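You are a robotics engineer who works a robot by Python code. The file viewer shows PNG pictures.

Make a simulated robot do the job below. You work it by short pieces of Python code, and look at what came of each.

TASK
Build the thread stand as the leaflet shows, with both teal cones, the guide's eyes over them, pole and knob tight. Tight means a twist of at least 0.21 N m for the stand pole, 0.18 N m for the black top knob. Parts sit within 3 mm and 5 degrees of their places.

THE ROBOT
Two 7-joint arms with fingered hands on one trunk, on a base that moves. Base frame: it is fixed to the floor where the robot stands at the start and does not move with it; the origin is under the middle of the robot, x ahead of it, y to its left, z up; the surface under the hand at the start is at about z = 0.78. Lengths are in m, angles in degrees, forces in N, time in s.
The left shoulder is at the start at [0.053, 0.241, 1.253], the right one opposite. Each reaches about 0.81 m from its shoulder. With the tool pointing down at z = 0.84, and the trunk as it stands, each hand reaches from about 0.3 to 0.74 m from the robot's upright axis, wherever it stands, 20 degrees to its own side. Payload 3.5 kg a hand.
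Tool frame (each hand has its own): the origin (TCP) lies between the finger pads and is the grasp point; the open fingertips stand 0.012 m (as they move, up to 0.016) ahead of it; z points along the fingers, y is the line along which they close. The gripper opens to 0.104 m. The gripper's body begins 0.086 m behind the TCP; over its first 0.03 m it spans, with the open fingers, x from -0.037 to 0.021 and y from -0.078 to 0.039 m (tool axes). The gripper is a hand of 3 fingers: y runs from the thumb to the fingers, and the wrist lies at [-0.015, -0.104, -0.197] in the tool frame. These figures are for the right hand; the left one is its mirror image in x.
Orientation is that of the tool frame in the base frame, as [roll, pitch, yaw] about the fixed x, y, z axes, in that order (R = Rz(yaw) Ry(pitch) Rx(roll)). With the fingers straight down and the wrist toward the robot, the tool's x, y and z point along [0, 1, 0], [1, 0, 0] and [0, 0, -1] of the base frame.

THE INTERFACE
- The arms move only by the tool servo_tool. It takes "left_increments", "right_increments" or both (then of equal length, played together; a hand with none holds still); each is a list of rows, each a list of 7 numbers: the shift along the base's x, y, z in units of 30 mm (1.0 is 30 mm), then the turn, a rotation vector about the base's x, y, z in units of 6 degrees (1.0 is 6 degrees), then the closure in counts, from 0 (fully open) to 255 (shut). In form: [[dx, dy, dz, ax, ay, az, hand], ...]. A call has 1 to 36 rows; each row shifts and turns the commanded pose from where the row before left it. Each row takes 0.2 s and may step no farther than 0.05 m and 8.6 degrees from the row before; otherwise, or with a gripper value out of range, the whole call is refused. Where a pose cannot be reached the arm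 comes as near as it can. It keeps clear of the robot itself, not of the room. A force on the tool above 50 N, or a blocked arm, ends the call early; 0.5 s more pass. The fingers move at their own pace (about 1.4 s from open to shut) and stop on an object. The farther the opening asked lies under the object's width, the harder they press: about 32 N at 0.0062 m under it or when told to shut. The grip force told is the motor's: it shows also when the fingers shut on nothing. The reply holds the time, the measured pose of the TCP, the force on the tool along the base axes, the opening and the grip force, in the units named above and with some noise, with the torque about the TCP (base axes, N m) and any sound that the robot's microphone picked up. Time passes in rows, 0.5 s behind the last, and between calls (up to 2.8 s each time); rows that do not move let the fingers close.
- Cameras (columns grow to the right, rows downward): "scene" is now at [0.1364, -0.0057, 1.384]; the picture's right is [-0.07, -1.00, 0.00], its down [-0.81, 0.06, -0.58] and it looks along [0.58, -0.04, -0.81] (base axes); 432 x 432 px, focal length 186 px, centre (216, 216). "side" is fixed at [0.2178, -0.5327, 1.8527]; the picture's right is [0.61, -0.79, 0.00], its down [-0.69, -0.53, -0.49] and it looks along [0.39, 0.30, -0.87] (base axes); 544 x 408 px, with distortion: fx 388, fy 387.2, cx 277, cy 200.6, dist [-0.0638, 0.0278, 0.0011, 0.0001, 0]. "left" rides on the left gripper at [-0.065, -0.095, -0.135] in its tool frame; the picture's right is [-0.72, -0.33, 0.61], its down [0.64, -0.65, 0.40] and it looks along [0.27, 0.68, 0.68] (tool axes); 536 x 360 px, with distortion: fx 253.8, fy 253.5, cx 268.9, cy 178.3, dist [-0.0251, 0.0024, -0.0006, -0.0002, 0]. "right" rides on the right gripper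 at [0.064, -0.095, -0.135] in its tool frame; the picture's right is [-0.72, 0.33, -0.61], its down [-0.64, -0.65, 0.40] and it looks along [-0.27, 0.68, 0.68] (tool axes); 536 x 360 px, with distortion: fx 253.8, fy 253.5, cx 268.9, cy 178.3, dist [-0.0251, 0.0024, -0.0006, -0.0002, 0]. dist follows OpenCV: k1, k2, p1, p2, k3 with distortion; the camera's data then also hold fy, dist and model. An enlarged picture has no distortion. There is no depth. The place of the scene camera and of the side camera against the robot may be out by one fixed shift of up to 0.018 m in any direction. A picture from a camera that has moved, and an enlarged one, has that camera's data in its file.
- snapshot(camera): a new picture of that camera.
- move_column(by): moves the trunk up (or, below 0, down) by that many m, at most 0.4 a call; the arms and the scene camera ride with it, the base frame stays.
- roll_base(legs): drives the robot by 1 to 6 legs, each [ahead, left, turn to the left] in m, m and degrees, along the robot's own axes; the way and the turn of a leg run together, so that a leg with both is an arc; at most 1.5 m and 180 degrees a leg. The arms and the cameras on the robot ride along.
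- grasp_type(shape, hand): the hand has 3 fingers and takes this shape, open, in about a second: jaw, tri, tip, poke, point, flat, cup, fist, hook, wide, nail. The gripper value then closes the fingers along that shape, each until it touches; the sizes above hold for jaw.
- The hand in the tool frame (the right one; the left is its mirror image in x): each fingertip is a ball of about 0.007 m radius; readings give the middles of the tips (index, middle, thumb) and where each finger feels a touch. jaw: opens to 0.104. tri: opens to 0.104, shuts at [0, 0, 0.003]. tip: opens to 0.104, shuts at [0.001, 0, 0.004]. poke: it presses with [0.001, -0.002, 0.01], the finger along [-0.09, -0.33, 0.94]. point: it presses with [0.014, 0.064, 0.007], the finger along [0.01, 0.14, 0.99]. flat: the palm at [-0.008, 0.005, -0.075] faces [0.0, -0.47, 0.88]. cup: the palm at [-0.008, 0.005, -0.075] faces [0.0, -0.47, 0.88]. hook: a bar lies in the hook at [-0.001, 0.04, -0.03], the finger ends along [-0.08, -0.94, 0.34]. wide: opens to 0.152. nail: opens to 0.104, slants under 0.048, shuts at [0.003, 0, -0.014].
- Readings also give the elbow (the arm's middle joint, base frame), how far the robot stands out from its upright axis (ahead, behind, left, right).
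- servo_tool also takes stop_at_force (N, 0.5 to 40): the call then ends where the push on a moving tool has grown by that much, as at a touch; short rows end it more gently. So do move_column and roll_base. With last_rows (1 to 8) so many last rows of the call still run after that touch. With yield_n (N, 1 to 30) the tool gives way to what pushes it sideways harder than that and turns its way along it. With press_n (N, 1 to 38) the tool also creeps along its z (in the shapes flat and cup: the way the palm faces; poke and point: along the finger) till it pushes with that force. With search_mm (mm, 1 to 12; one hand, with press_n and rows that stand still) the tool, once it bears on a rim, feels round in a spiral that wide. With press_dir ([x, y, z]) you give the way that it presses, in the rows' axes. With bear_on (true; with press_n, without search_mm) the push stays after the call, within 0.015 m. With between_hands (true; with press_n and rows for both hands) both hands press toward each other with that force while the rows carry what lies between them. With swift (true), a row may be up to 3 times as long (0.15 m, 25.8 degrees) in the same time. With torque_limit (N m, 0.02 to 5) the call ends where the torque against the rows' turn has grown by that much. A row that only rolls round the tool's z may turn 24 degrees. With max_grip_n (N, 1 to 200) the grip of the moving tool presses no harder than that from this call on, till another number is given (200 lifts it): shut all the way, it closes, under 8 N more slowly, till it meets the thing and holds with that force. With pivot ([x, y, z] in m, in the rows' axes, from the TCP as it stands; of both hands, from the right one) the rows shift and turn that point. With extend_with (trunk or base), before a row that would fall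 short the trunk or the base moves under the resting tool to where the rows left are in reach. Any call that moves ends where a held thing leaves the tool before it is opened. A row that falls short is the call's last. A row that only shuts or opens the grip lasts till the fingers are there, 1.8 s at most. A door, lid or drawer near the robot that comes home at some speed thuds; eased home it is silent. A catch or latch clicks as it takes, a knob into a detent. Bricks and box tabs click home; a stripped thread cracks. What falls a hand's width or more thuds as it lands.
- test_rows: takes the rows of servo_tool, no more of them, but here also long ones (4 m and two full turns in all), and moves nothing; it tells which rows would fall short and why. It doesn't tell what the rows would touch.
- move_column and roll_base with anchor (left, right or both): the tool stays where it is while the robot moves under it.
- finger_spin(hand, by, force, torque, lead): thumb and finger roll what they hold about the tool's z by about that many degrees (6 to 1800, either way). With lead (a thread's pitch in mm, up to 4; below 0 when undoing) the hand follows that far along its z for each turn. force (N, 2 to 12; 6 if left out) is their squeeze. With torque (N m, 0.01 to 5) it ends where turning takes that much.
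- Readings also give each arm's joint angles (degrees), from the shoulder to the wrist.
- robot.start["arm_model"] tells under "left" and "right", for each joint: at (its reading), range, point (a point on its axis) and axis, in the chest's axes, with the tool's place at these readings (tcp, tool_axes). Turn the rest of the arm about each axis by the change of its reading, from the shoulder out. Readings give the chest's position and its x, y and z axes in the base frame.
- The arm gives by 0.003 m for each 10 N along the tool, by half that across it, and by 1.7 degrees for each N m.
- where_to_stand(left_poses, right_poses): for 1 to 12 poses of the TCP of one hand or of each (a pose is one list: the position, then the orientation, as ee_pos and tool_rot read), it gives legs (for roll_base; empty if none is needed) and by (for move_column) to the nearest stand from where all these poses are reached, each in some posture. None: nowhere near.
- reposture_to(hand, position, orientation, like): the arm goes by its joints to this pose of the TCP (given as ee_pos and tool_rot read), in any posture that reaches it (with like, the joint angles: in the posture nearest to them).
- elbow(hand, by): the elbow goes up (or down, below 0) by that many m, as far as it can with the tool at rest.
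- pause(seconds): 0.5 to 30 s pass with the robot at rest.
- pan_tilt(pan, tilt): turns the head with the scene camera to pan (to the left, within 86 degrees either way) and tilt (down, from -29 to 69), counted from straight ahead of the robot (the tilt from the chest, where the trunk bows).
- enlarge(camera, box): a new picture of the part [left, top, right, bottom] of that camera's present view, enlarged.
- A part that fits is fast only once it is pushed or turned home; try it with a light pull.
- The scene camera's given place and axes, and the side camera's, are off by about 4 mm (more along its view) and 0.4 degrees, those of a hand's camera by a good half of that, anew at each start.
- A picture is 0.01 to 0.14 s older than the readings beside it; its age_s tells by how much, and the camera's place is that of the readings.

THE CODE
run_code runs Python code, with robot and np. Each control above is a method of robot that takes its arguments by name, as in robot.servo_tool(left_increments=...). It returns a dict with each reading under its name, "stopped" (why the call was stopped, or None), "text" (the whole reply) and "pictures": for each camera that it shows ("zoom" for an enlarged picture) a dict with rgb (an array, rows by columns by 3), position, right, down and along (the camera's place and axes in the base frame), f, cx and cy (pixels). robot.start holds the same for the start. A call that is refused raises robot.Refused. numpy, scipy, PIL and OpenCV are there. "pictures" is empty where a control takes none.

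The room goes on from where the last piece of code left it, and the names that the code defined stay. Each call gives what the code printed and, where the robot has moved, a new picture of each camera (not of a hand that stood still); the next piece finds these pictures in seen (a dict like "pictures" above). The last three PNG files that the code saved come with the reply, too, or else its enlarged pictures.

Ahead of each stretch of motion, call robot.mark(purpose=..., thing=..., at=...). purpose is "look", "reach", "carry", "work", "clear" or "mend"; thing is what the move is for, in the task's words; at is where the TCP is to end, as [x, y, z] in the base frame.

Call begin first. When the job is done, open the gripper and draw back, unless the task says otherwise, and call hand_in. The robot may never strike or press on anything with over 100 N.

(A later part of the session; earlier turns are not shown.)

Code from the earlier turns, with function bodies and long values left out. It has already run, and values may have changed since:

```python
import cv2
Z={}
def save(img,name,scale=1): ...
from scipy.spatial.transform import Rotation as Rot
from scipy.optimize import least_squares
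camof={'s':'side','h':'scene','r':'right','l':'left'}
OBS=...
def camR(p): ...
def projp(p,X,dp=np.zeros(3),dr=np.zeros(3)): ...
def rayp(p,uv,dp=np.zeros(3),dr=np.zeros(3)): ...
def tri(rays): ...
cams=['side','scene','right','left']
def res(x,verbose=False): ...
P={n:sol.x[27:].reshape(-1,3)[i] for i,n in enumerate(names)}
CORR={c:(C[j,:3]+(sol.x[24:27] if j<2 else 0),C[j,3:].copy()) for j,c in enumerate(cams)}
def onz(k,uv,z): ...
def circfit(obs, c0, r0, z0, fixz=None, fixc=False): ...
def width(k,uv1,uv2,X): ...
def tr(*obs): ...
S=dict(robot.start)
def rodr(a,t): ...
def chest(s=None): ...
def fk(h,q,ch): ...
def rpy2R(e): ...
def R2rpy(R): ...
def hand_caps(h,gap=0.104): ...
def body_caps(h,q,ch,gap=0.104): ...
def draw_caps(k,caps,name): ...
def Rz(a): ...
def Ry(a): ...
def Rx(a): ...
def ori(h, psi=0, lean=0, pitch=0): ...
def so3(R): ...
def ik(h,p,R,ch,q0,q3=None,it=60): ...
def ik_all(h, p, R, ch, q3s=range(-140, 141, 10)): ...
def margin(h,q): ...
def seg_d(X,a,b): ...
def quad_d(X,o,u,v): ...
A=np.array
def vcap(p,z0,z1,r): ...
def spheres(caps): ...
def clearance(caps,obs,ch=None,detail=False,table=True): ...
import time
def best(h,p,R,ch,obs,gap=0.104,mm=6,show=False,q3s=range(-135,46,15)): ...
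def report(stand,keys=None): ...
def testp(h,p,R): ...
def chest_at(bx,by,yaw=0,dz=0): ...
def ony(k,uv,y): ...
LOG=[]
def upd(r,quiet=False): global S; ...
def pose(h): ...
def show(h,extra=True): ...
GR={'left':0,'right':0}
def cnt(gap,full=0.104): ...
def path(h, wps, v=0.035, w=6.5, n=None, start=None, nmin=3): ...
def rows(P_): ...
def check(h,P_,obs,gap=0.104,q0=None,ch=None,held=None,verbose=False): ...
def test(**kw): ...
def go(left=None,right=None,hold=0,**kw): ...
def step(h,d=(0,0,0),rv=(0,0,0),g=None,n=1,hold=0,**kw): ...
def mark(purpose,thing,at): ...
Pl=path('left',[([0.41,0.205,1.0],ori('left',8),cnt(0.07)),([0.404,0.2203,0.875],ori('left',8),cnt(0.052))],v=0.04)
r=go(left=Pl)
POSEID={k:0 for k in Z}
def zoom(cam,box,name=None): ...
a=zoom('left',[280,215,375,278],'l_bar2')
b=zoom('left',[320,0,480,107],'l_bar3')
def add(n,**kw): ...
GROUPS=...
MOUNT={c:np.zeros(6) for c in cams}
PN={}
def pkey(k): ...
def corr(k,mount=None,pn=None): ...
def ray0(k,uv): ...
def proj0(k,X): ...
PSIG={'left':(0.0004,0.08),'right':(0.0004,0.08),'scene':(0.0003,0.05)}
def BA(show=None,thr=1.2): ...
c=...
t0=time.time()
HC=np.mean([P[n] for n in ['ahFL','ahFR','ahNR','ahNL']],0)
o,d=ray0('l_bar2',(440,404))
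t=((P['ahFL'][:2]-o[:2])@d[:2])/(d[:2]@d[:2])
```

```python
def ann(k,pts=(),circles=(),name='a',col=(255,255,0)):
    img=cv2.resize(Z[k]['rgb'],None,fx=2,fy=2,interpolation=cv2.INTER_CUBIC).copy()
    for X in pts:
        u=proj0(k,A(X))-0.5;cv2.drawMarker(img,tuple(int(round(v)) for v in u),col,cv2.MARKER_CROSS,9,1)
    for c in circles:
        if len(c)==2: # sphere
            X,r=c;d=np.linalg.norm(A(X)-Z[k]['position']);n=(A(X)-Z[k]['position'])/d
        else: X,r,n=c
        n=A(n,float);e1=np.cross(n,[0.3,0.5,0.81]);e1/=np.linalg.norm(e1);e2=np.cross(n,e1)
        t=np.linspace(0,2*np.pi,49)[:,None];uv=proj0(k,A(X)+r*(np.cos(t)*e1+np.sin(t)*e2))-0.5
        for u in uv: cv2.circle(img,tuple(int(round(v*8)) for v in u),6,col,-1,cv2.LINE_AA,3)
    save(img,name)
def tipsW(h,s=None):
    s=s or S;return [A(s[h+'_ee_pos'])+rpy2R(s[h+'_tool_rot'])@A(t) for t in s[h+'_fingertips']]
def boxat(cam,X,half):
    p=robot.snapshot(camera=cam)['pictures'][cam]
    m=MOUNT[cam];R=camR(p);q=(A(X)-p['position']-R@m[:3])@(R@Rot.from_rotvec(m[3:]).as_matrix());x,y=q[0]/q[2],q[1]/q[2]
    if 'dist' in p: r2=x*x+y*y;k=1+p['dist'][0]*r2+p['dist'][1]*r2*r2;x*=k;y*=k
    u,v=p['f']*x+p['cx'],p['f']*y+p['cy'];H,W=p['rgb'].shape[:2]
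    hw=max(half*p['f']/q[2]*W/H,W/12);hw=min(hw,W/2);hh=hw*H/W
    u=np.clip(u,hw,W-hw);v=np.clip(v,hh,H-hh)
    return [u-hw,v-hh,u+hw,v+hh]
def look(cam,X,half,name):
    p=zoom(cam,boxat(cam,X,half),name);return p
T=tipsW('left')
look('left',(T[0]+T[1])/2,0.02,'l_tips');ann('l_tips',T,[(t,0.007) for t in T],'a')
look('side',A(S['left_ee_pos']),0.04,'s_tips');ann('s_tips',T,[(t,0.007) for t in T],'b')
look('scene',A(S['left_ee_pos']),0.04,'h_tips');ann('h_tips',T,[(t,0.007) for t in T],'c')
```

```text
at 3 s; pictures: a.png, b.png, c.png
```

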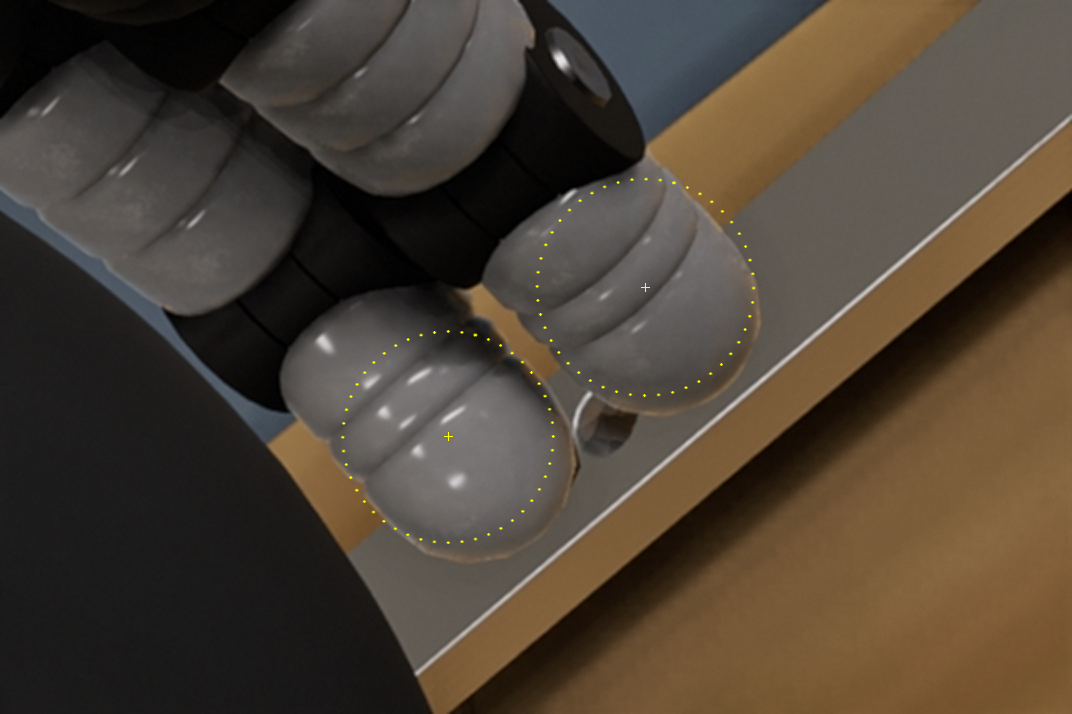

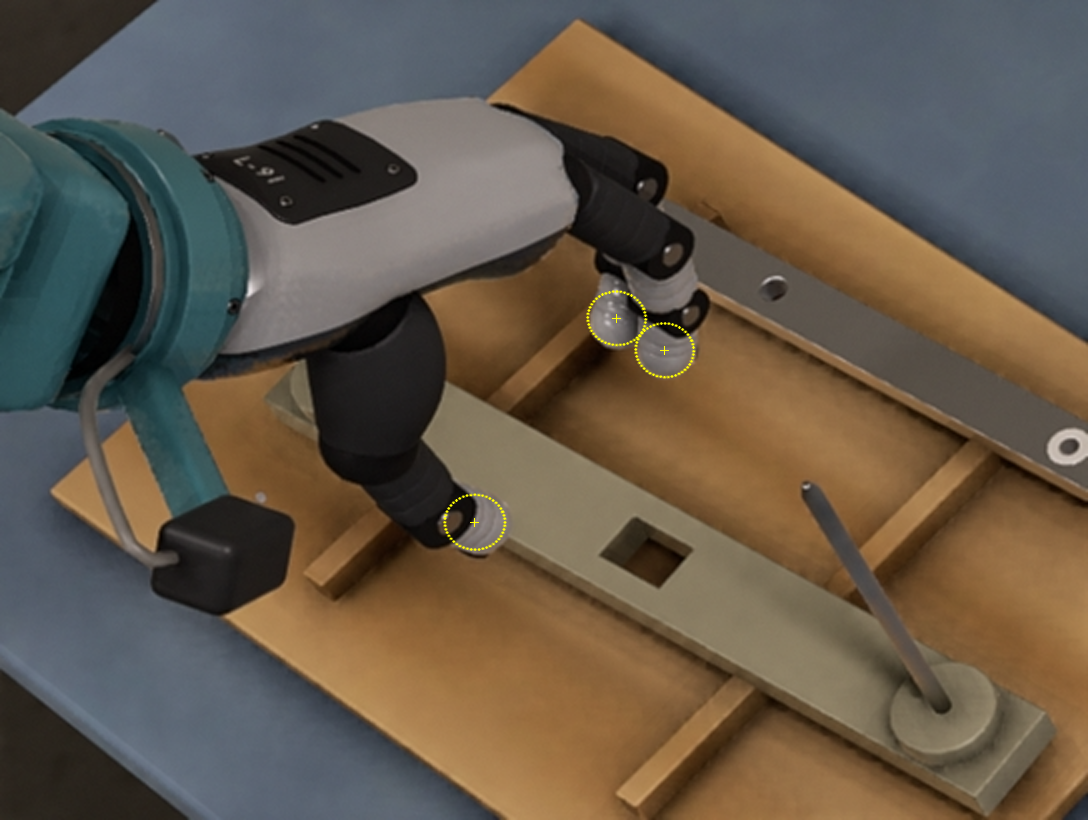

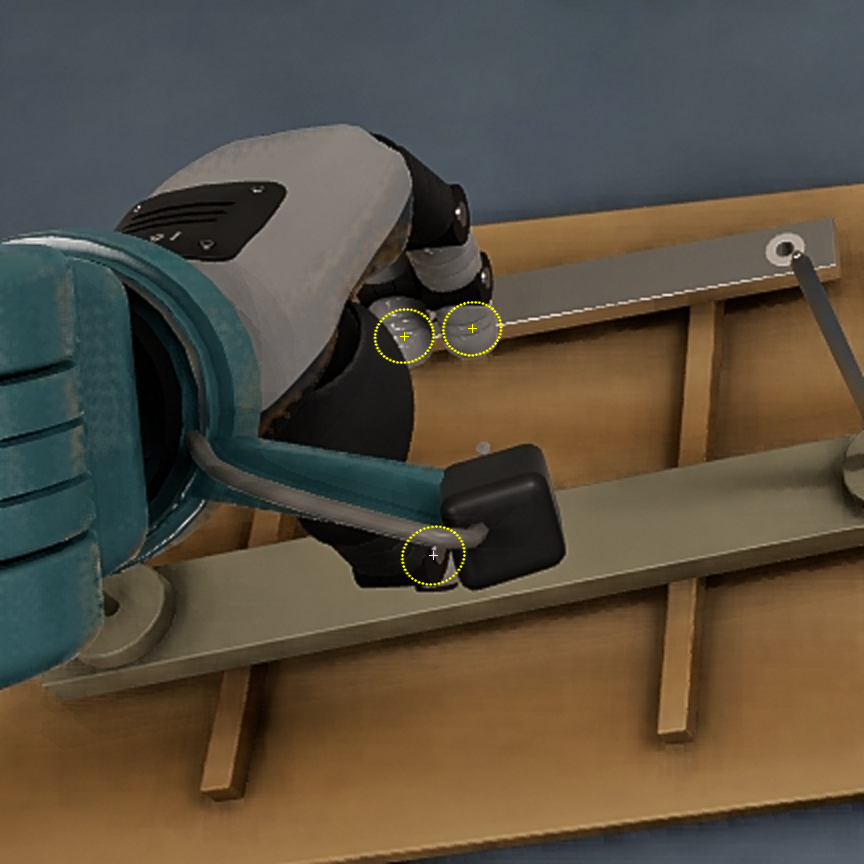

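```python
pc=Z['l_tips']['position']+corr('l_tips')[0]
print('cam dot',proj0('s_tips',pc),proj0('h_tips',pc),'nominal',proj0('s_tips',Z['l_tips']['position']),proj0('h_tips',Z['l_tips']['position']))
print('dot tri',tri([ray0('s_tips',(261,497)),ray0('h_tips',(483,447))]),pc,Z['l_tips']['position'])
Pl=path('left',[([0.4050,0.2224,0.8055],ori('left',8),cnt(0.046))],v=0.018)
r=go(left=Pl)
r=step('left',g=255,max_grip_n=25)
print(r['text'])
```

```text
cam dot [259.5201 531.372 ] [492.4377 489.6214] nominal [264.983  541.9905] [504.6517 496.645 ]
dot tri [0.3252 0.1448 1.0185] [0.3205 0.145  1.0101] [0.3197 0.1432 1.0085]
left p [0.4015, 0.2227, 0.8059] rot [-179.9, 0.2, 98.0] F [-0.6, -1.1, -0.3] T [0.01, 0.01, -0.02] gap 0.0465 grip 0.1
   q [59.0, 52.4, -101.5, 117.7, 9.1, -68.7, 99.6] elbow [0.2158, 0.4596, 1.1263] tips [[-0.0056, 0.0299, 0.0047], [0.011, 0.03, 0.0043], [-0.0002, -0.0309, 0.0031]] chest [0.0342, -0.0001, 1.2551] t 4.8
  * left joints allow a turn about the tool's z of : [70.0, -100.0]
left p [0.4037, 0.2238, 0.8047] rot [-179.9, 0.2, 98.0] F [1.1, 0.2, 1.0] T [0.01, 0.01, 0.02] gap 0.0252 grip 25.0
   q [59.0, 52.4, -101.5, 117.6, 9.0, -68.6, 99.6] elbow [0.2149, 0.4621, 1.125] tips [[-0.0057, 0.0205, 0.0042], [0.0102, 0.0213, 0.0034], [0.0003, -0.0187, 0.0031]] chest [0.0342, -0.0, 1.2551] t 6.7
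  * left_mean force : [-0.13, -0.15, 0.04]
  * left_touch : [[-0.0059, 0.0165, 0.0038], [0.0108, 0.0167, 0.0033], [-0.0004, -0.0138, 0.0031]]
  * right_mean force : [0.22, -0.13, 0.0]
  * left joints allow a turn about the tool's z of : [70.0, -100.0]
t: 6.7
left_ee_pos: [0.4037, 0.2238, 0.8047]
left_tool_rot: [-179.9, 0.2, 98.0]
left_contact_force: [1.1, 0.2, 1.0]
left_mean force: [-0.13, -0.15, 0.04]
left_ft_torque: [0.01, 0.01, 0.02]
left_finger_gap: 0.0252
left_grasp_force: 25.0
left_shape: jaw
left_fingertips: [[-0.0057, 0.0205, 0.0042], [0.0102, 0.0213, 0.0034], [0.0003, -0.0187, 0.0031]]
left_touch: [[-0.0059, 0.0165, 0.0038], [0.0108, 0.0167, 0.0033], [-0.0004, -0.0138, 0.0031]]
left_joint angles: [59.0, 52.4, -101.5, 117.6, 9.0, -68.6, 99.6]
left_elbow: [0.2149, 0.4621, 1.125]
right_ee_pos: [0.3845, -0.2901, 1.0446]
right_tool_rot: [180.0, -0.1, 89.9]
right_contact_force: [0.8, 0.1, -0.1]
right_mean force: [0.22, -0.13, 0.0]
right_ft_torque: [-0.02, -0.03, -0.03]
right_finger_gap: 0.1035
right_grasp_force: 0.0
right_shape: jaw
right_fingertips: [[0.0063, 0.0578, 0.0033], [-0.0108, 0.0593, 0.0041], [0.0002, -0.0587, 0.0021]]
right_joint angles: [19.9, 39.8, 1.4, 143.8, 40.1, -111.0, 32.7]
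right_elbow: [0.1413, -0.4367, 1.0358]
left joints allow a turn about the tool's z of: [70.0, -100.0]
trunk travel left (down, up): [-0.349, 0.405]
robot x, y, heading: [0.0056, -0.001, -0.1]
stands out: [0.461, 0.24, 0.528, 0.508]
chest position: [0.0342, -0.0, 1.2551]
chest axes: [[0.9958, 0.0, -0.0915], [0.0, 1.0, -0.0001], [0.0915, 0.0001, 0.9958]]
head pan, tilt: [-3.9, 54.4]
at 7 s; pictures: scene, left, side
```

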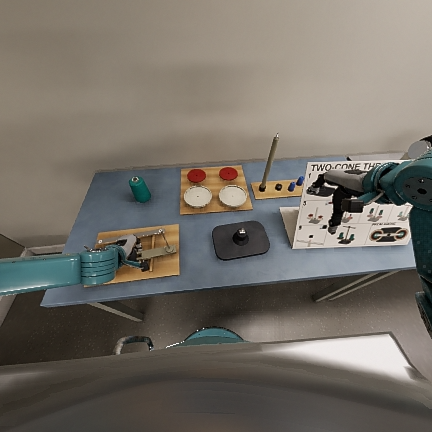

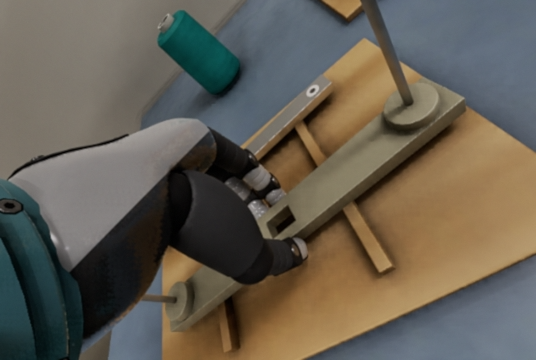

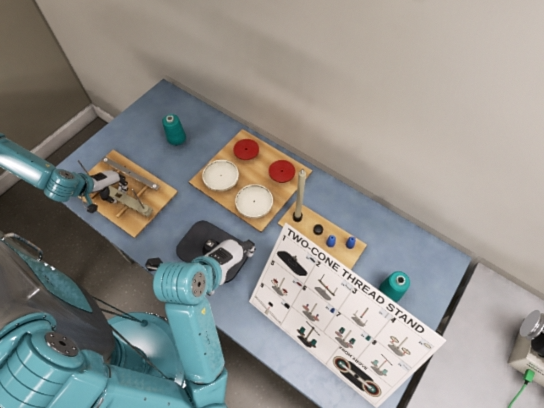

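```python
look('left',A(S['left_ee_pos']),0.025,'l_g1');save(Z['l_g1'],'a',2)
for s,k in [(robot.start,'l_base'),(LOG[0],'l_bar2'),(LOG[1],None),(LOG[2],'l_g1')]:
    p,R,_,_=fk('left',s['left_joint angles'],chest(s))
    print('fk',p,R2rpy(R).round(2),'read',s['left_ee_pos'],s['left_tool_rot'])
    if k:
        Rr=rpy2R(s['left_tool_rot'])
        print('   cam in fk tool',R.T@(Z[k]['position']-p),np.degrees(so3(R.T@camR(Z[k]))).round(2),' in read tool',Rr.T@(Z[k]['position']-A(s['left_ee_pos'])),np.degrees(so3(Rr.T@camR(Z[k]))).round(2))
```

```text
fk [0.4803 0.0182 1.2117] [179.96  -0.05  90.04] read [0.4798, 0.017, 1.2101] [-179.9, 0.1, 90.0]
   cam in fk tool [-0.0649 -0.0971 -0.1336] [ -38.76  -47.96 -134.43]  in read tool [-0.0641 -0.0968 -0.1348] [ -39.01  -48.06 -134.36]
fk [0.4069 0.2202 0.876 ] [179.95  -0.21  97.97] read [0.405, 0.2205, 0.8757] [179.8, -0.3, 98.0]
   cam in fk tool [-0.0637 -0.0969 -0.1328] [ -38.94  -47.9  -134.31]  in read tool [-0.064  -0.0948 -0.1335] [ -38.76  -47.76 -134.37]
fk [0.4032 0.2235 0.8057] [-179.87    0.17   98.04] read [0.4015, 0.2227, 0.8059] [-179.9, 0.2, 98.0]
fk [0.4038 0.2238 0.8056] [-179.96    0.18   98.02] read [0.4037, 0.2238, 0.8047] [-179.9, 0.2, 98.0]
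   cam in fk tool [-0.0638 -0.0968 -0.1346] [ -39.01  -47.81 -134.41]  in read tool [-0.064  -0.0968 -0.1353] [ -39.07  -47.87 -134.4 ]
at 7 s; pictures: a.png
```

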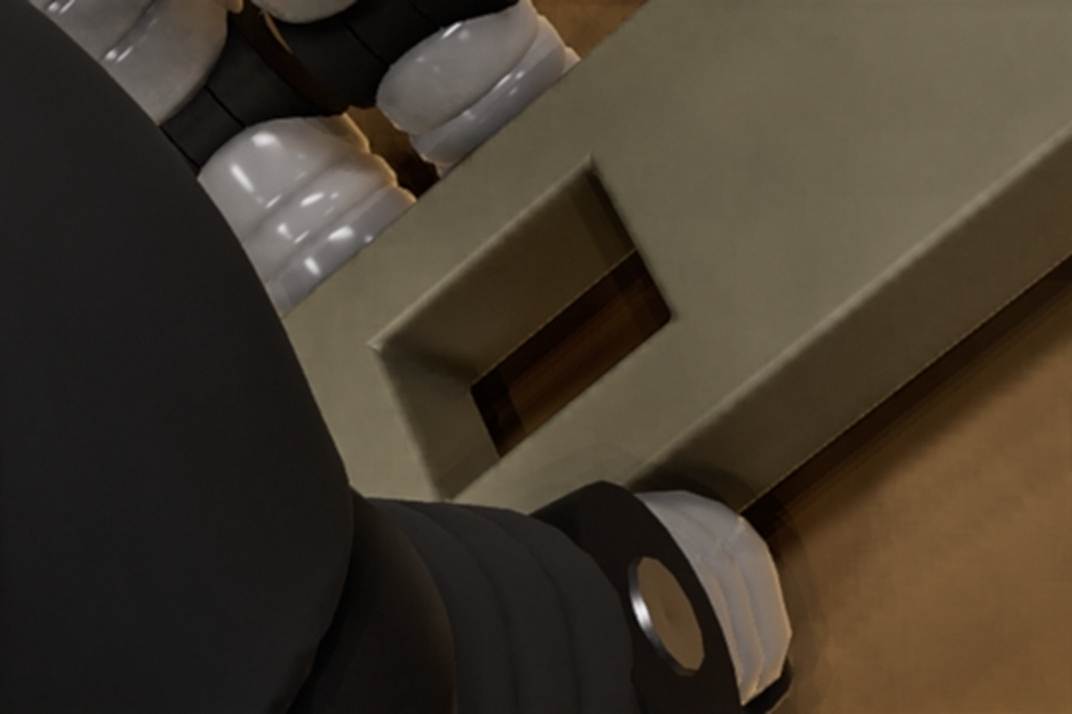

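```python
def pose(h,s=None):
    s=s or S
    p,R,_,_=fk(h,s[h+'_joint angles'],chest(s));pr=A(s[h+'_ee_pos']);Rr=rpy2R(s[h+'_tool_rot'])
    u,_,vt=np.linalg.svd(0.6*R+0.4*Rr)
    return 0.75*p+0.25*pr,u@vt
def tipsW(h,s=None):
    s=s or S;p,R=pose(h,s);return [p+R@A(t) for t in s[h+'_fingertips']]
def refit(k,s):
    # put a hand camera's picture at the pose from the joint model
    h=camof[k[0]]
    if h not in CAMT or 'raw' in Z[k]: return
    p,R=pose(h,s);Rc=camR(Z[k]);Z[k]['raw']=(Z[k]['position'].copy(),Rc)
    Z[k]['position']=0.8*(p+R@CAMT[h][0])+0.2*Z[k]['position'];u,_,vt=np.linalg.svd(0.7*R@CAMT[h][1]+0.3*Rc);M=u@vt
    Z[k]['right'],Z[k]['down'],Z[k]['along']=M[:,0],M[:,1],M[:,2]
def camt(h,items):
    t=[];Rr=[]
    for k,s in items:
        p,R=pose(h,s);t.append(R.T@(Z[k]['position']-p));Rr.append(R.T@camR(Z[k]))
    return np.mean(t,0),Rot.from_matrix(A(Rr)).mean().as_matrix()
CAMT={'left':camt('left',[('l_base',robot.start),('l_bar2',LOG[0]),('l_g1',LOG[2])]),'right':camt('right',[('r_base',robot.start)])}
print(CAMT)
CAMT['left']=(0.5*CAMT['left'][0]+0.5*A([-0.0645,-0.095,-0.135]),CAMT['left'][1]);CAMT['right']=(0.25*CAMT['right'][0]+0.75*A([0.0645,-0.095,-0.135]),CAMT['right'][1])
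for k in list(Z):
    refit(k,robot.start if POSEID[k]==0 else LOG[POSEID[k]-1])
def zoom(cam,box,name=None):
    r=robot.enlarge(camera=cam,box=[int(b) for b in box])
    p=r['pictures']['zoom'];p['cam']=cam;p['S']=dict(S)
    if name: Z[name]=p;POSEID[name]=len(LOG);refit(name,S)
    return p
PSIG.update({'left':(0.0005,0.08),'right':(0.0005,0.08)})
BA(['stud','keyFL','keyNR','b1NL','ahFL','ahNR'])
Pl=path('left',[([0.405,0.215,0.85],None,None),([0.42,0.10,0.89],None,None),([0.448,-0.10,0.89],ori('left',6.1),None),([0.451,-0.1325,0.876],ori('left',6.1),None)],v=0.028)
check('left',Pl,['pole0'],0.03,held=[([-0.12,0,0.004],[0.12,0,0.004],0.015)]);test(left=Pl)
mark('carry','cross arm onto the base key',[0.451,-0.1325,0.842])
r=go(left=Pl)
look('left',P['stud'],0.025,'l_k1');save(Z['l_k1'],'a',2)
look('right',P['stud'],0.03,'r_k1');save(Z['r_k1'],'b',2)
look('side',P['stud']+[0,0,0.03],0.11,'s_k1');save(Z['s_k1'],'c',2)
```

```text
{'left': (array([-0.0641, -0.0967, -0.1339]), array([[-0.7189,  0.6407,  0.2695],
       [-0.3258, -0.6532,  0.6835],
       [ 0.614 ,  0.4036,  0.6783]])), 'right': (array([ 0.0639, -0.0951, -0.1336]), array([[-0.7178, -0.6425, -0.2684],
       [ 0.3276, -0.6517,  0.6841],
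       [-0.6144,  0.4031,  0.6782]]))}
  res armNR h_arm [ 1.4 -0.1]
side [ 8.1  4.1 -5.3] [-0.04  0.43  0.01]
scene [14.5  0.2 -7.8] [0.12 0.16 0.21]
right [-0.4  1.3  0.4] [-0.08 -0.07  0.03]
left [-2.3 -0.2  0.1] [-0.17 -0.16  0.14]
stud [ 0.4521 -0.1328  0.8585]
keyFL [ 0.4572 -0.1228  0.8442]
keyNR [ 0.4472 -0.1428  0.8441]
b1NL [0.5838 0.0929 0.7849]
ahFL [0.4105 0.2329 0.8089]
ahNR [0.3991 0.21   0.8088]
rows 17 min clearance ((0.011, 'table', 'held'), 0, True) ik fails [] end q [ 66. -13. -94.  72.  25. -87.  96.] elbow [0.305 0.146 1.113]
every row is in reach
left p [0.4509, -0.1314, 0.8773] rot [179.9, -0.1, 96.0] F [-0.1, 0.2, -2.6] T [-0.02, -0.02, -0.01] gap 0.0247 grip 25.4
   q [66.7, -12.7, -93.4, 71.8, 25.5, -87.5, 95.4] elbow [0.3063, 0.1473, 1.1136] tips [[-0.0065, 0.0214, 0.0037], [0.0102, 0.0213, 0.0034], [0.0003, -0.0187, 0.0031]] chest [0.0327, -0.0005, 1.2549] t 10.4
  * left_touch : [[-0.0065, 0.0175, 0.0033], [0.0109, 0.0172, 0.0028], [0.0007, -0.013, 0.0027]]
  * left joints allow a turn about the tool's z of : [80.0, -20.0]
at 10 s; pictures: scene, left, side, a.png, b.png, c.png
```

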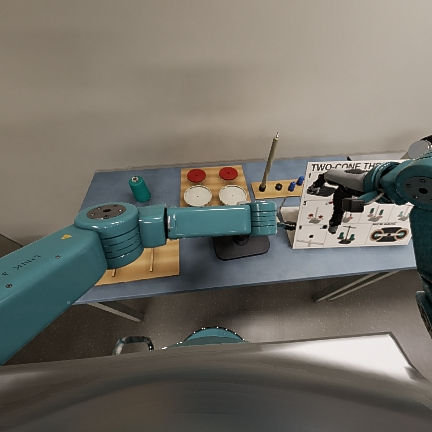

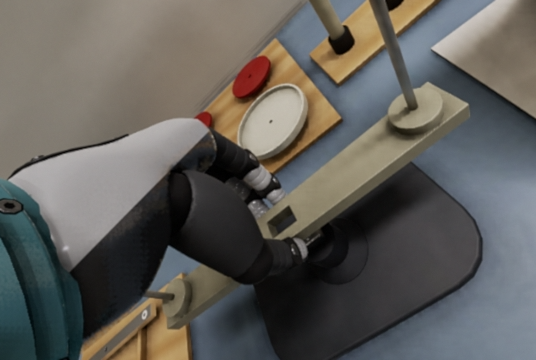

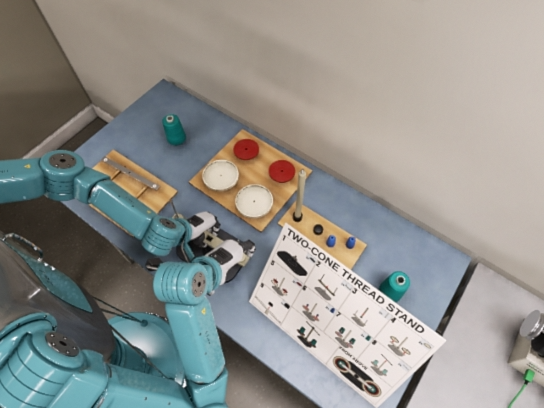

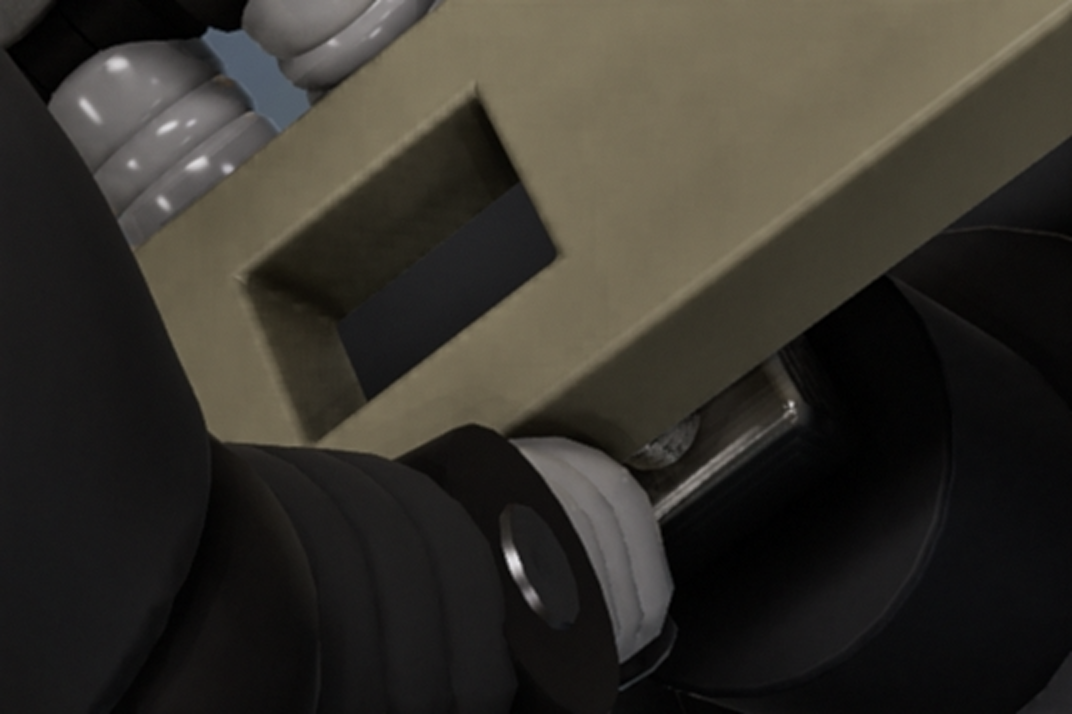

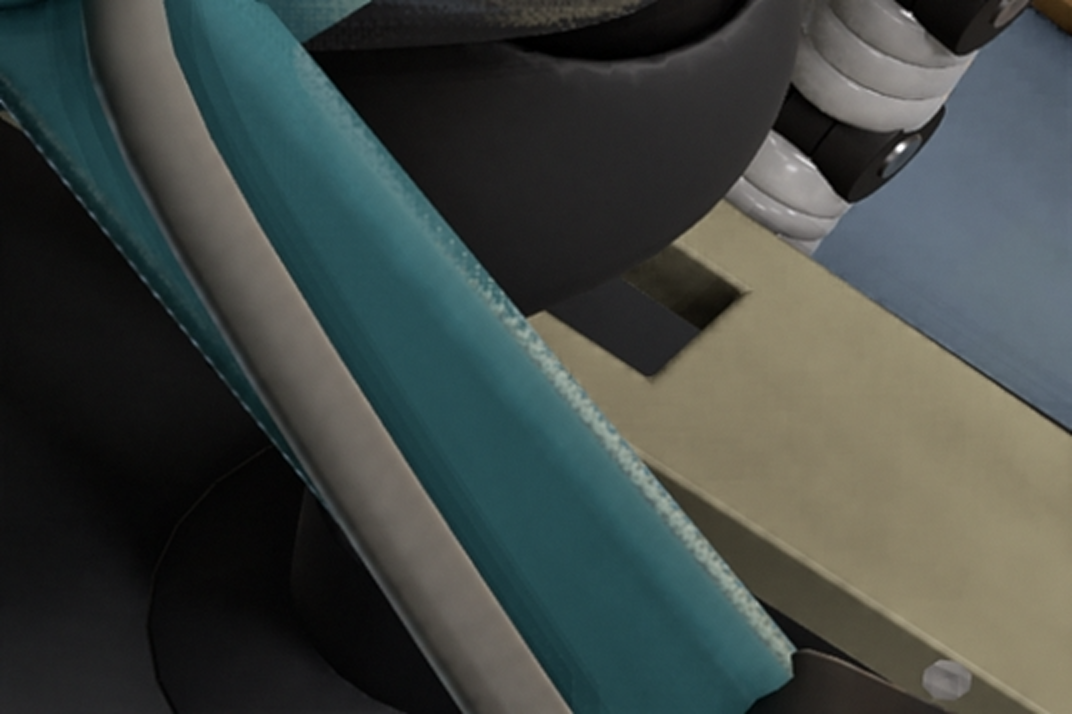

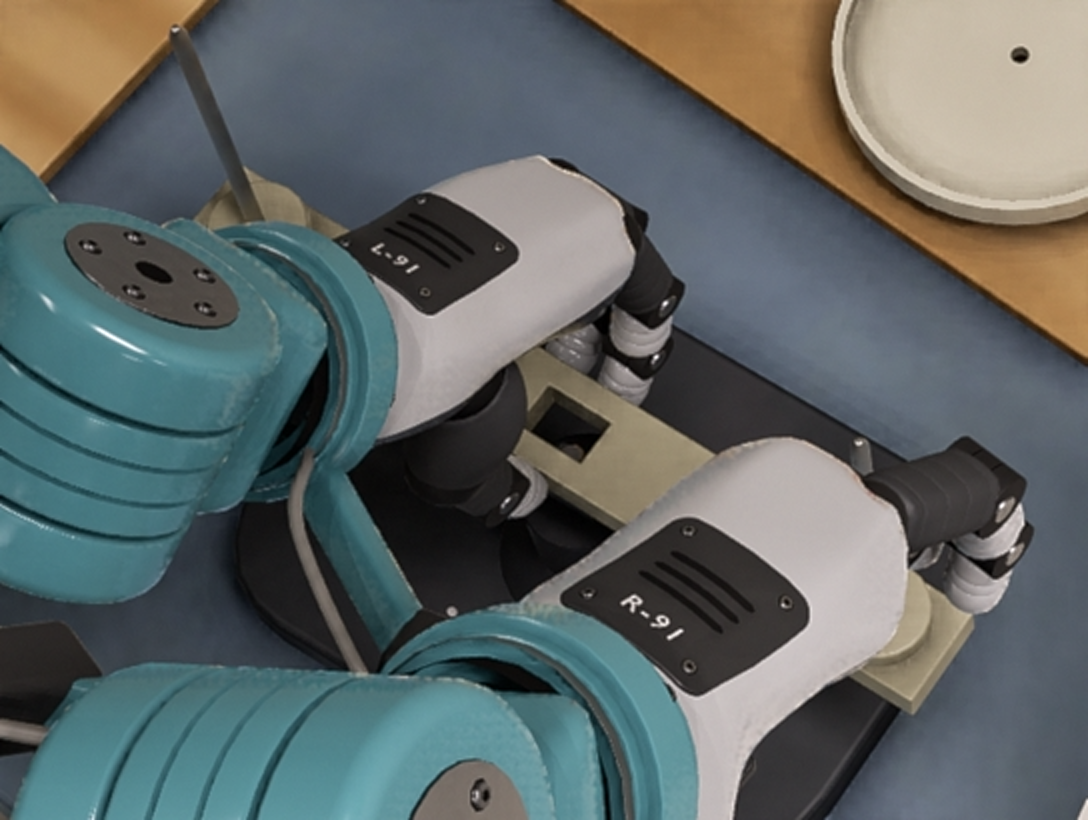

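```python
add('keyNR',l_k1=(797,412))
add('trayR',s_k1=(1020,55))
add('k1FL',l_k1=(240,277),s_k1=(552,387));add('k1FR',l_k1=(476,85),r_k1=(750,292),s_k1=(612,426));add('k1NR',l_k1=(562,255),r_k1=(651,380),s_k1=(583,465))
look('left',P['trayR']+[0.05,-0.05,0],0.11,'l_k2');save(Z['l_k2'],'a',2)
look('left',A([0.463,-0.237,0.94]),0.06,'l_k3');save(Z['l_k3'],'b',2)
look('right',A([0.463,-0.237,0.94]),0.05,'r_k3');save(Z['r_k3'],'c',2)
BA(['stud','keyFL','keyNR','k1FL','k1FR','k1NR'])
print(pose('left')[0],(P['k1FL']+P['k1NR'])/2)
```

```text
res armNR h_arm [ 1.4 -0.1]
side [ 7.3  4.3 -4.9] [-0.06  0.45  0.08]
scene [14.2  0.2 -7.7] [0.09 0.19 0.26]
right [-0.4  1.5  0.3] [-0.13 -0.05  0.05]
left [-2.2 -0.3  0.2] [-0.16 -0.12  0.2 ]
stud [ 0.4516 -0.1329  0.8586]
keyFL [ 0.4566 -0.1229  0.8442]
keyNR [ 0.4466 -0.1429  0.844 ]
k1FL [ 0.4583 -0.1234  0.8797]
k1FR [ 0.4598 -0.1451  0.8804]
k1NR [ 0.4466 -0.1456  0.8785]
[ 0.4512 -0.1312  0.8768] [ 0.4525 -0.1345  0.8791]
at 10 s; pictures: a.png, b.png, c.png
```

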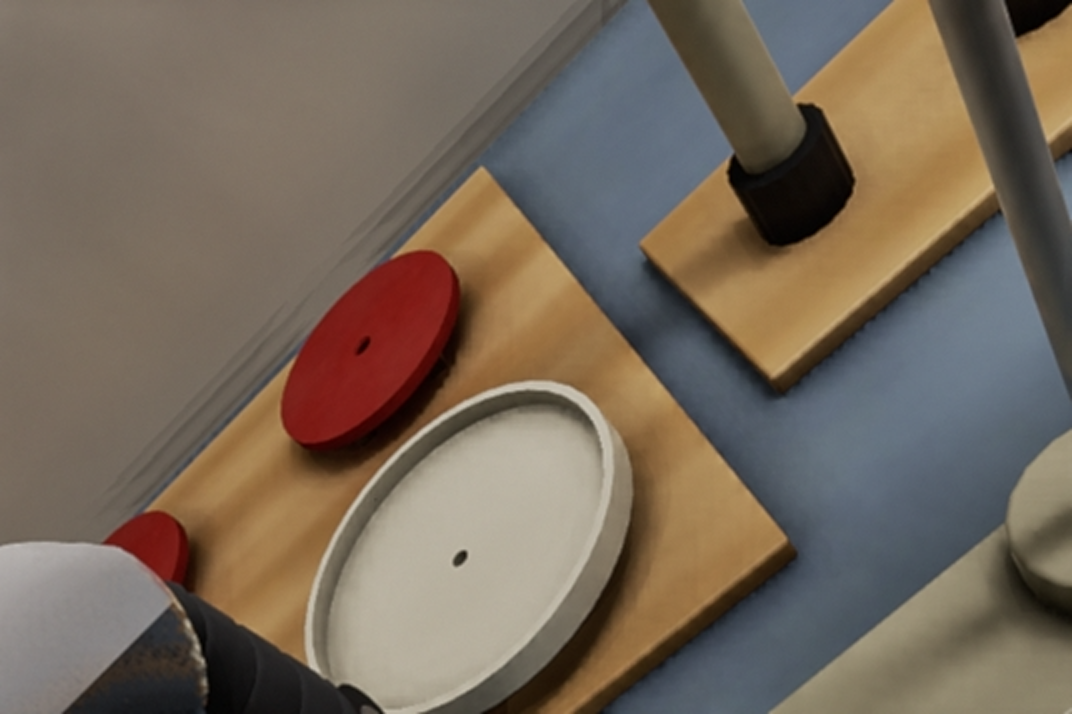

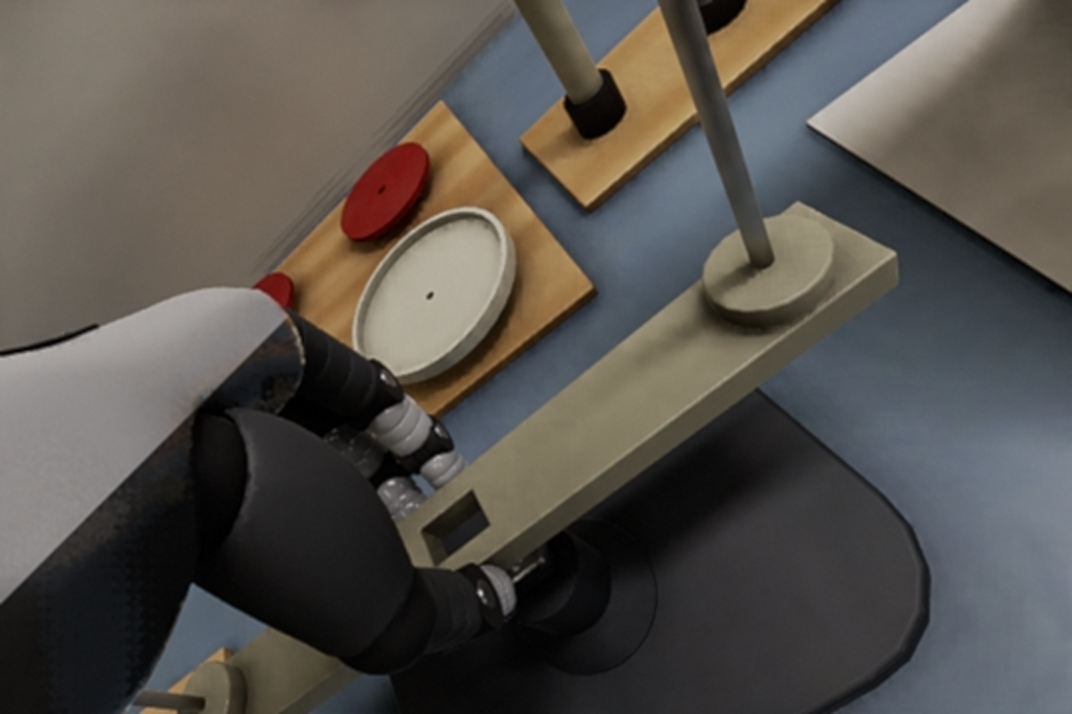

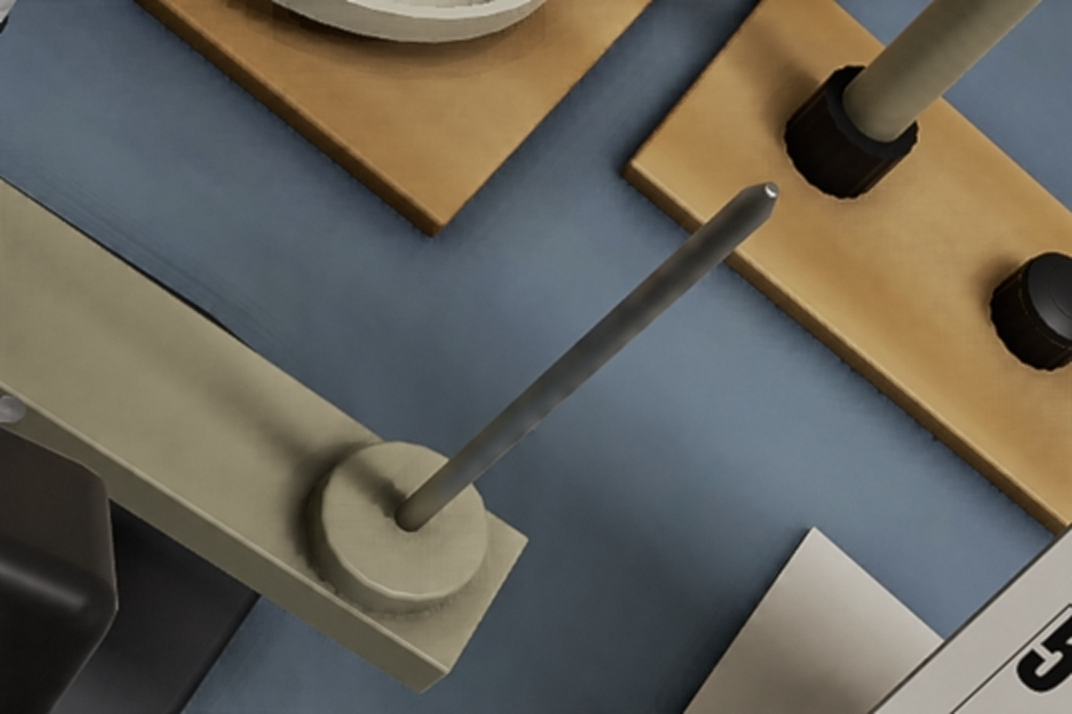

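```python
add('trayR',l_k2=(460,558));add('feltR',l_k2=(362.5,345.5));add('b1FR',l_k2=(483,166));add('b1NR',l_k2=(792,546),r_k3=(437,226));add('b3NL',l_k2=(776,378),r_k3=(628,167));add('b3FL',l_k2=(641,245))
add('k1spRb',l_k3=(762,260),r_k3=(410,517));add('k1spRt',r_k3=(771,191),s_k1=(860,441))
add('k1eFR',l_k3=(797,201),r_k3=(528,539),s_k1=(974,616));add('k1eNR',l_k3=(897,251),r_k3=(447,672),s_k1=(911,699))
BA(['stud','keyFL','keyNR','keyNL','keyFR','k1FL','k1FR','k1NR','k1spRb','k1spRt','k1eFR','k1eNR'])
hc=(P['k1FL']+P['k1NR'])/2;e=(P['k1eFR']+P['k1eNR'])/2
print('hole',hc,'end',e,'yaw',np.degrees(np.arctan2(e[0]-hc[0],hc[1]-e[1])),'sp',np.degrees(np.arctan2(P['k1spRb'][0]-hc[0],hc[1]-P['k1spRb'][1])))
print('spL tip',onz('s_k1',(177,30),P['k1spRt'][2]))
print('key',np.mean([P[k] for k in ['keyFL','keyNR','keyNL','keyFR']],0))
for uv in [(175,247),(550,189),(250,648),(700,572)]: print(onz('h_base',uv,0.792))
```

```text
res k1eFR s_k1 [ 0.2 -1.8]
  res b1NR l_k2 [-1.7 -1.1]
  res armNR h_arm [ 1.4 -0.1]
side [ 7.7  3.8 -5.2] [-0.1   0.43  0.11]
scene [14.1 -0.3 -8.2] [0.05 0.21 0.28]
right [-0.8  1.6  0.4] [-0.1  -0.02  0.06]
left [-2.5 -0.6 -0. ] [-0.21 -0.09  0.23]
stud [ 0.4514 -0.133   0.8588]
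keyFL [ 0.4564 -0.123   0.8445]
keyNR [ 0.4464 -0.1429  0.8444]
keyNL [ 0.4443 -0.124   0.8442]
keyFR [ 0.4583 -0.1419  0.8444]
k1FL [ 0.4581 -0.1234  0.8801]
k1FR [ 0.4599 -0.1448  0.8803]
k1NR [ 0.4467 -0.1453  0.8784]
k1spRb [ 0.4643 -0.2388  0.8829]
k1spRt [ 0.4645 -0.2421  0.9955]
k1eFR [ 0.4796 -0.2566  0.8748]
k1eNR [ 0.4501 -0.2592  0.876 ]
hole [ 0.4524 -0.1344  0.8792] end [ 0.4649 -0.2579  0.8754] yaw 5.757502214793627 sp 6.487248833942952
spL tip [ 0.4455 -0.0298  0.9955]
key [ 0.4514 -0.133   0.8444]
[ 0.5134 -0.0618  0.792 ]
[ 0.5266 -0.1853  0.792 ]
[ 0.3772 -0.0715  0.792 ]
[ 0.3906 -0.2041  0.792 ]
at 10 s; pictures: none, as the robot has not moved
```

```python
p,R=pose('left');R2=Rot.from_rotvec(np.radians(-1.7)*A([np.cos(np.radians(6)),np.sin(np.radians(6)),0])).as_matrix()@R
Pl=path('left',[(p+[-0.001,0.0013,-0.008],R2,None),(p+[-0.001,0.0013,-0.037],R2,None)],v=0.004)
r=go(left=Pl,stop_at_force=5)
print(pose('left')[0]-p)
look('left',P['stud'],0.025,'l_k4');save(Z['l_k4'],'a',2)
look('side',P['stud']+[0,0,0.02],0.11,'s_k4');save(Z['s_k4'],'b',2)
```

```text
STOPPED: stopped in row 12 (left hand): the force on the tool changed by as much as was asked; the commanded pose now lies on the row's line, as far along as the tool got
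left p [0.4508, -0.1298, 0.8448] rot [180.0, 1.6, 96.2] F [0.6, -0.5, -1.3] T [0.01, 0.0, 0.0] gap 0.0243 grip 25.5
   q [62.0, -12.2, -93.4, 69.1, 20.7, -83.1, 95.9] elbow [0.2944, 0.1473, 1.0908] tips [[-0.0056, 0.0209, 0.0042], [0.0115, 0.0212, 0.004], [-0.0009, -0.0179, 0.003]] chest [0.0325, -0.0004, 1.2551] t 13.3
  * left_touch : [[-0.0055, 0.016, 0.004], [0.0112, 0.0155, 0.0037], [0.0002, -0.0128, 0.0034]]
  * left joints allow a turn about the tool's z of : [70.0, -20.0]
  * stopped in row 12 (left hand) : the force on the tool changed by as much as was asked; the commanded pose now lies on the row's line, as far along as the tool got
[-0.0011  0.0002 -0.0314]
at 13 s; pictures: scene, left, side, a.png, b.png
```

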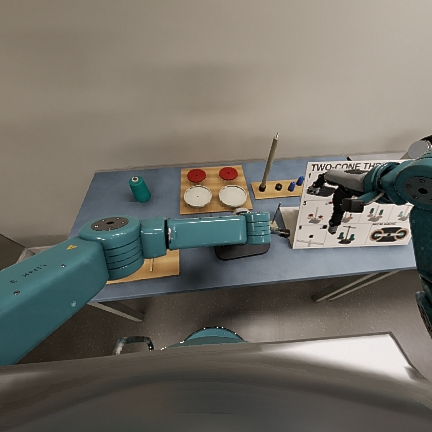

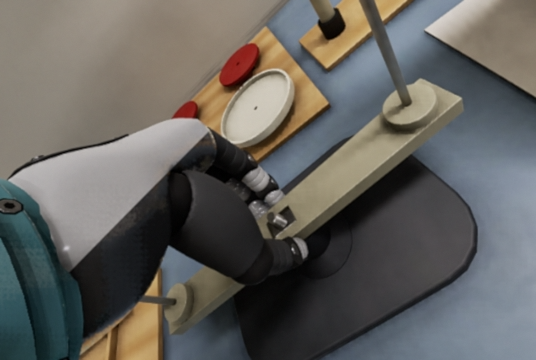

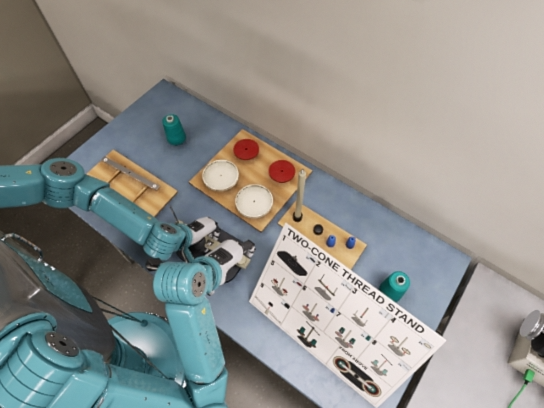

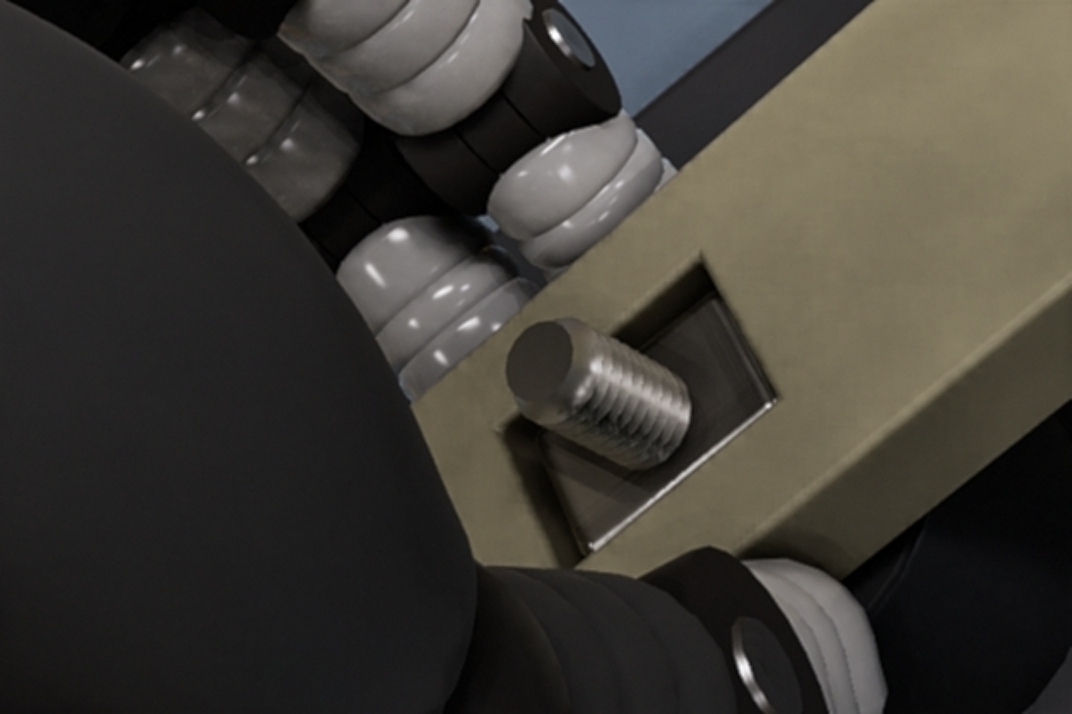

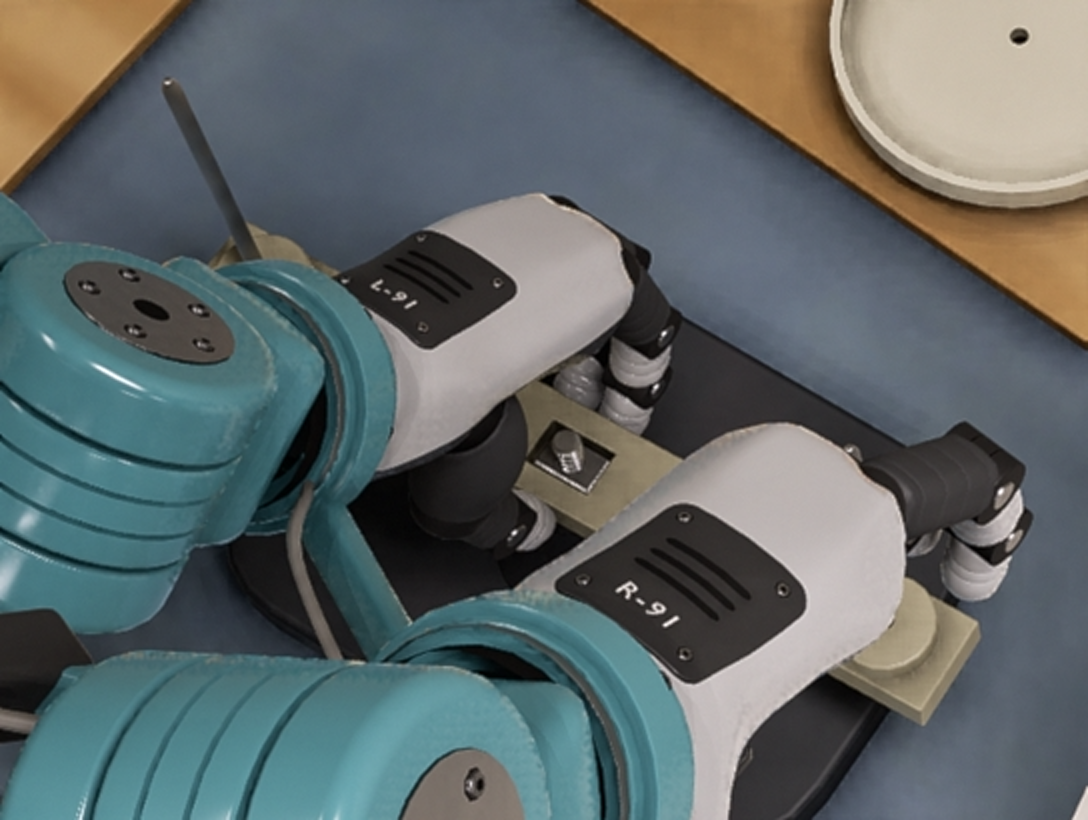

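```python
add('stud',l_k4=(540,361))
def pair_clear(Pl,Pr,gl=0.06,gr=0.06):
    ql=A(S['left_joint angles'],float);qr=A(S['right_joint angles'],float);ch=chest();out=[]
    for a,b in zip(Pl[1:],Pr[1:]):
        ql,_=ik('left',a[0],a[1],ch,ql);qr,_=ik('right',b[0],b[1],ch,qr)
        X1,r1,n1=spheres(body_caps('left',ql,ch,gl));X2,r2,n2=spheres(body_caps('right',qr,ch,gr))
        D=np.linalg.norm(X1[:,None]-X2[None],axis=2)-r1[:,None]-r2[None];i,j=np.unravel_index(D.argmin(),D.shape);out.append((round(float(D.min()),3),n1[i],n2[j]))
    print('between arms',min(out),'at row',out.index(min(out)))
def inview(h,p,R,X):
    t,Rc=CAMT[h];q=(A(X)-(A(p)+R@t))@(R@Rc);return (253.8*q[:2]/q[2]+[268.9,178.3]).round(0),round(q[2],3)
for pp,psi,ln in [([0.48,0.07,1.0],-30,22),([0.50,0.07,0.98],-30,10),([0.50,0.07,0.98],-40,0),([0.52,0.06,0.98],-40,22)]:
    print(pp,psi,ln,inview('left',pp,ori('left',psi,ln),P['stud']))
p,R=pose('left');g=cnt(0.05)
GR['left']=g
Pl=path('left',[(p+[0,0,0.03],None,g),([0.445,-0.115,0.95],None,g),([0.455,-0.05,1.01],ori('left',-8),g),([0.50,0.07,1.0],ori('left',-35,8),cnt(0.08))],n=18)
Pr=path('right',[([0.43,-0.285,1.10],None,cnt(0.09)),([0.56,-0.272,1.125],ori('right',10),cnt(0.07)),([0.685,-0.266,1.105],ori('right',20),cnt(0.05)),([0.692,-0.2657,1.075],ori('right',20),cnt(0.046))],n=18)
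check('left',Pl,['spL','spR'],0.06);check('right',Pr,['spR','pole0'],0.06);pair_clear(Pl,Pr);test(left=Pl,right=Pr)
GR['left']=255
```

```text
[0.48, 0.07, 1.0] -30 22 (array([417., 167.]), np.float64(0.33))
[0.5, 0.07, 0.98] -30 10 (array([462., 126.]), np.float64(0.272))
[0.5, 0.07, 0.98] -40 0 (array([441.,  85.]), np.float64(0.27))
[0.52, 0.06, 0.98] -40 22 (array([424., 158.]), np.float64(0.312))
rows 18 min clearance ((0.036, 'spL', 'th2'), 10, True) ik fails [] end q [ 74.  38. -73. 105.  61. -62.  34.] elbow [0.293 0.402 1.166]
rows 18 min clearance ((0.025, 'pole0', 'th2'), 17, True) ik fails [] end q [ 76.  20. -27.  49.  44. -77. -13.] elbow [ 0.334 -0.33   1.184]
between arms (0.061, 'cam', 'th2') at row 1
every row is in reach
at 13 s; pictures: scene, side
```

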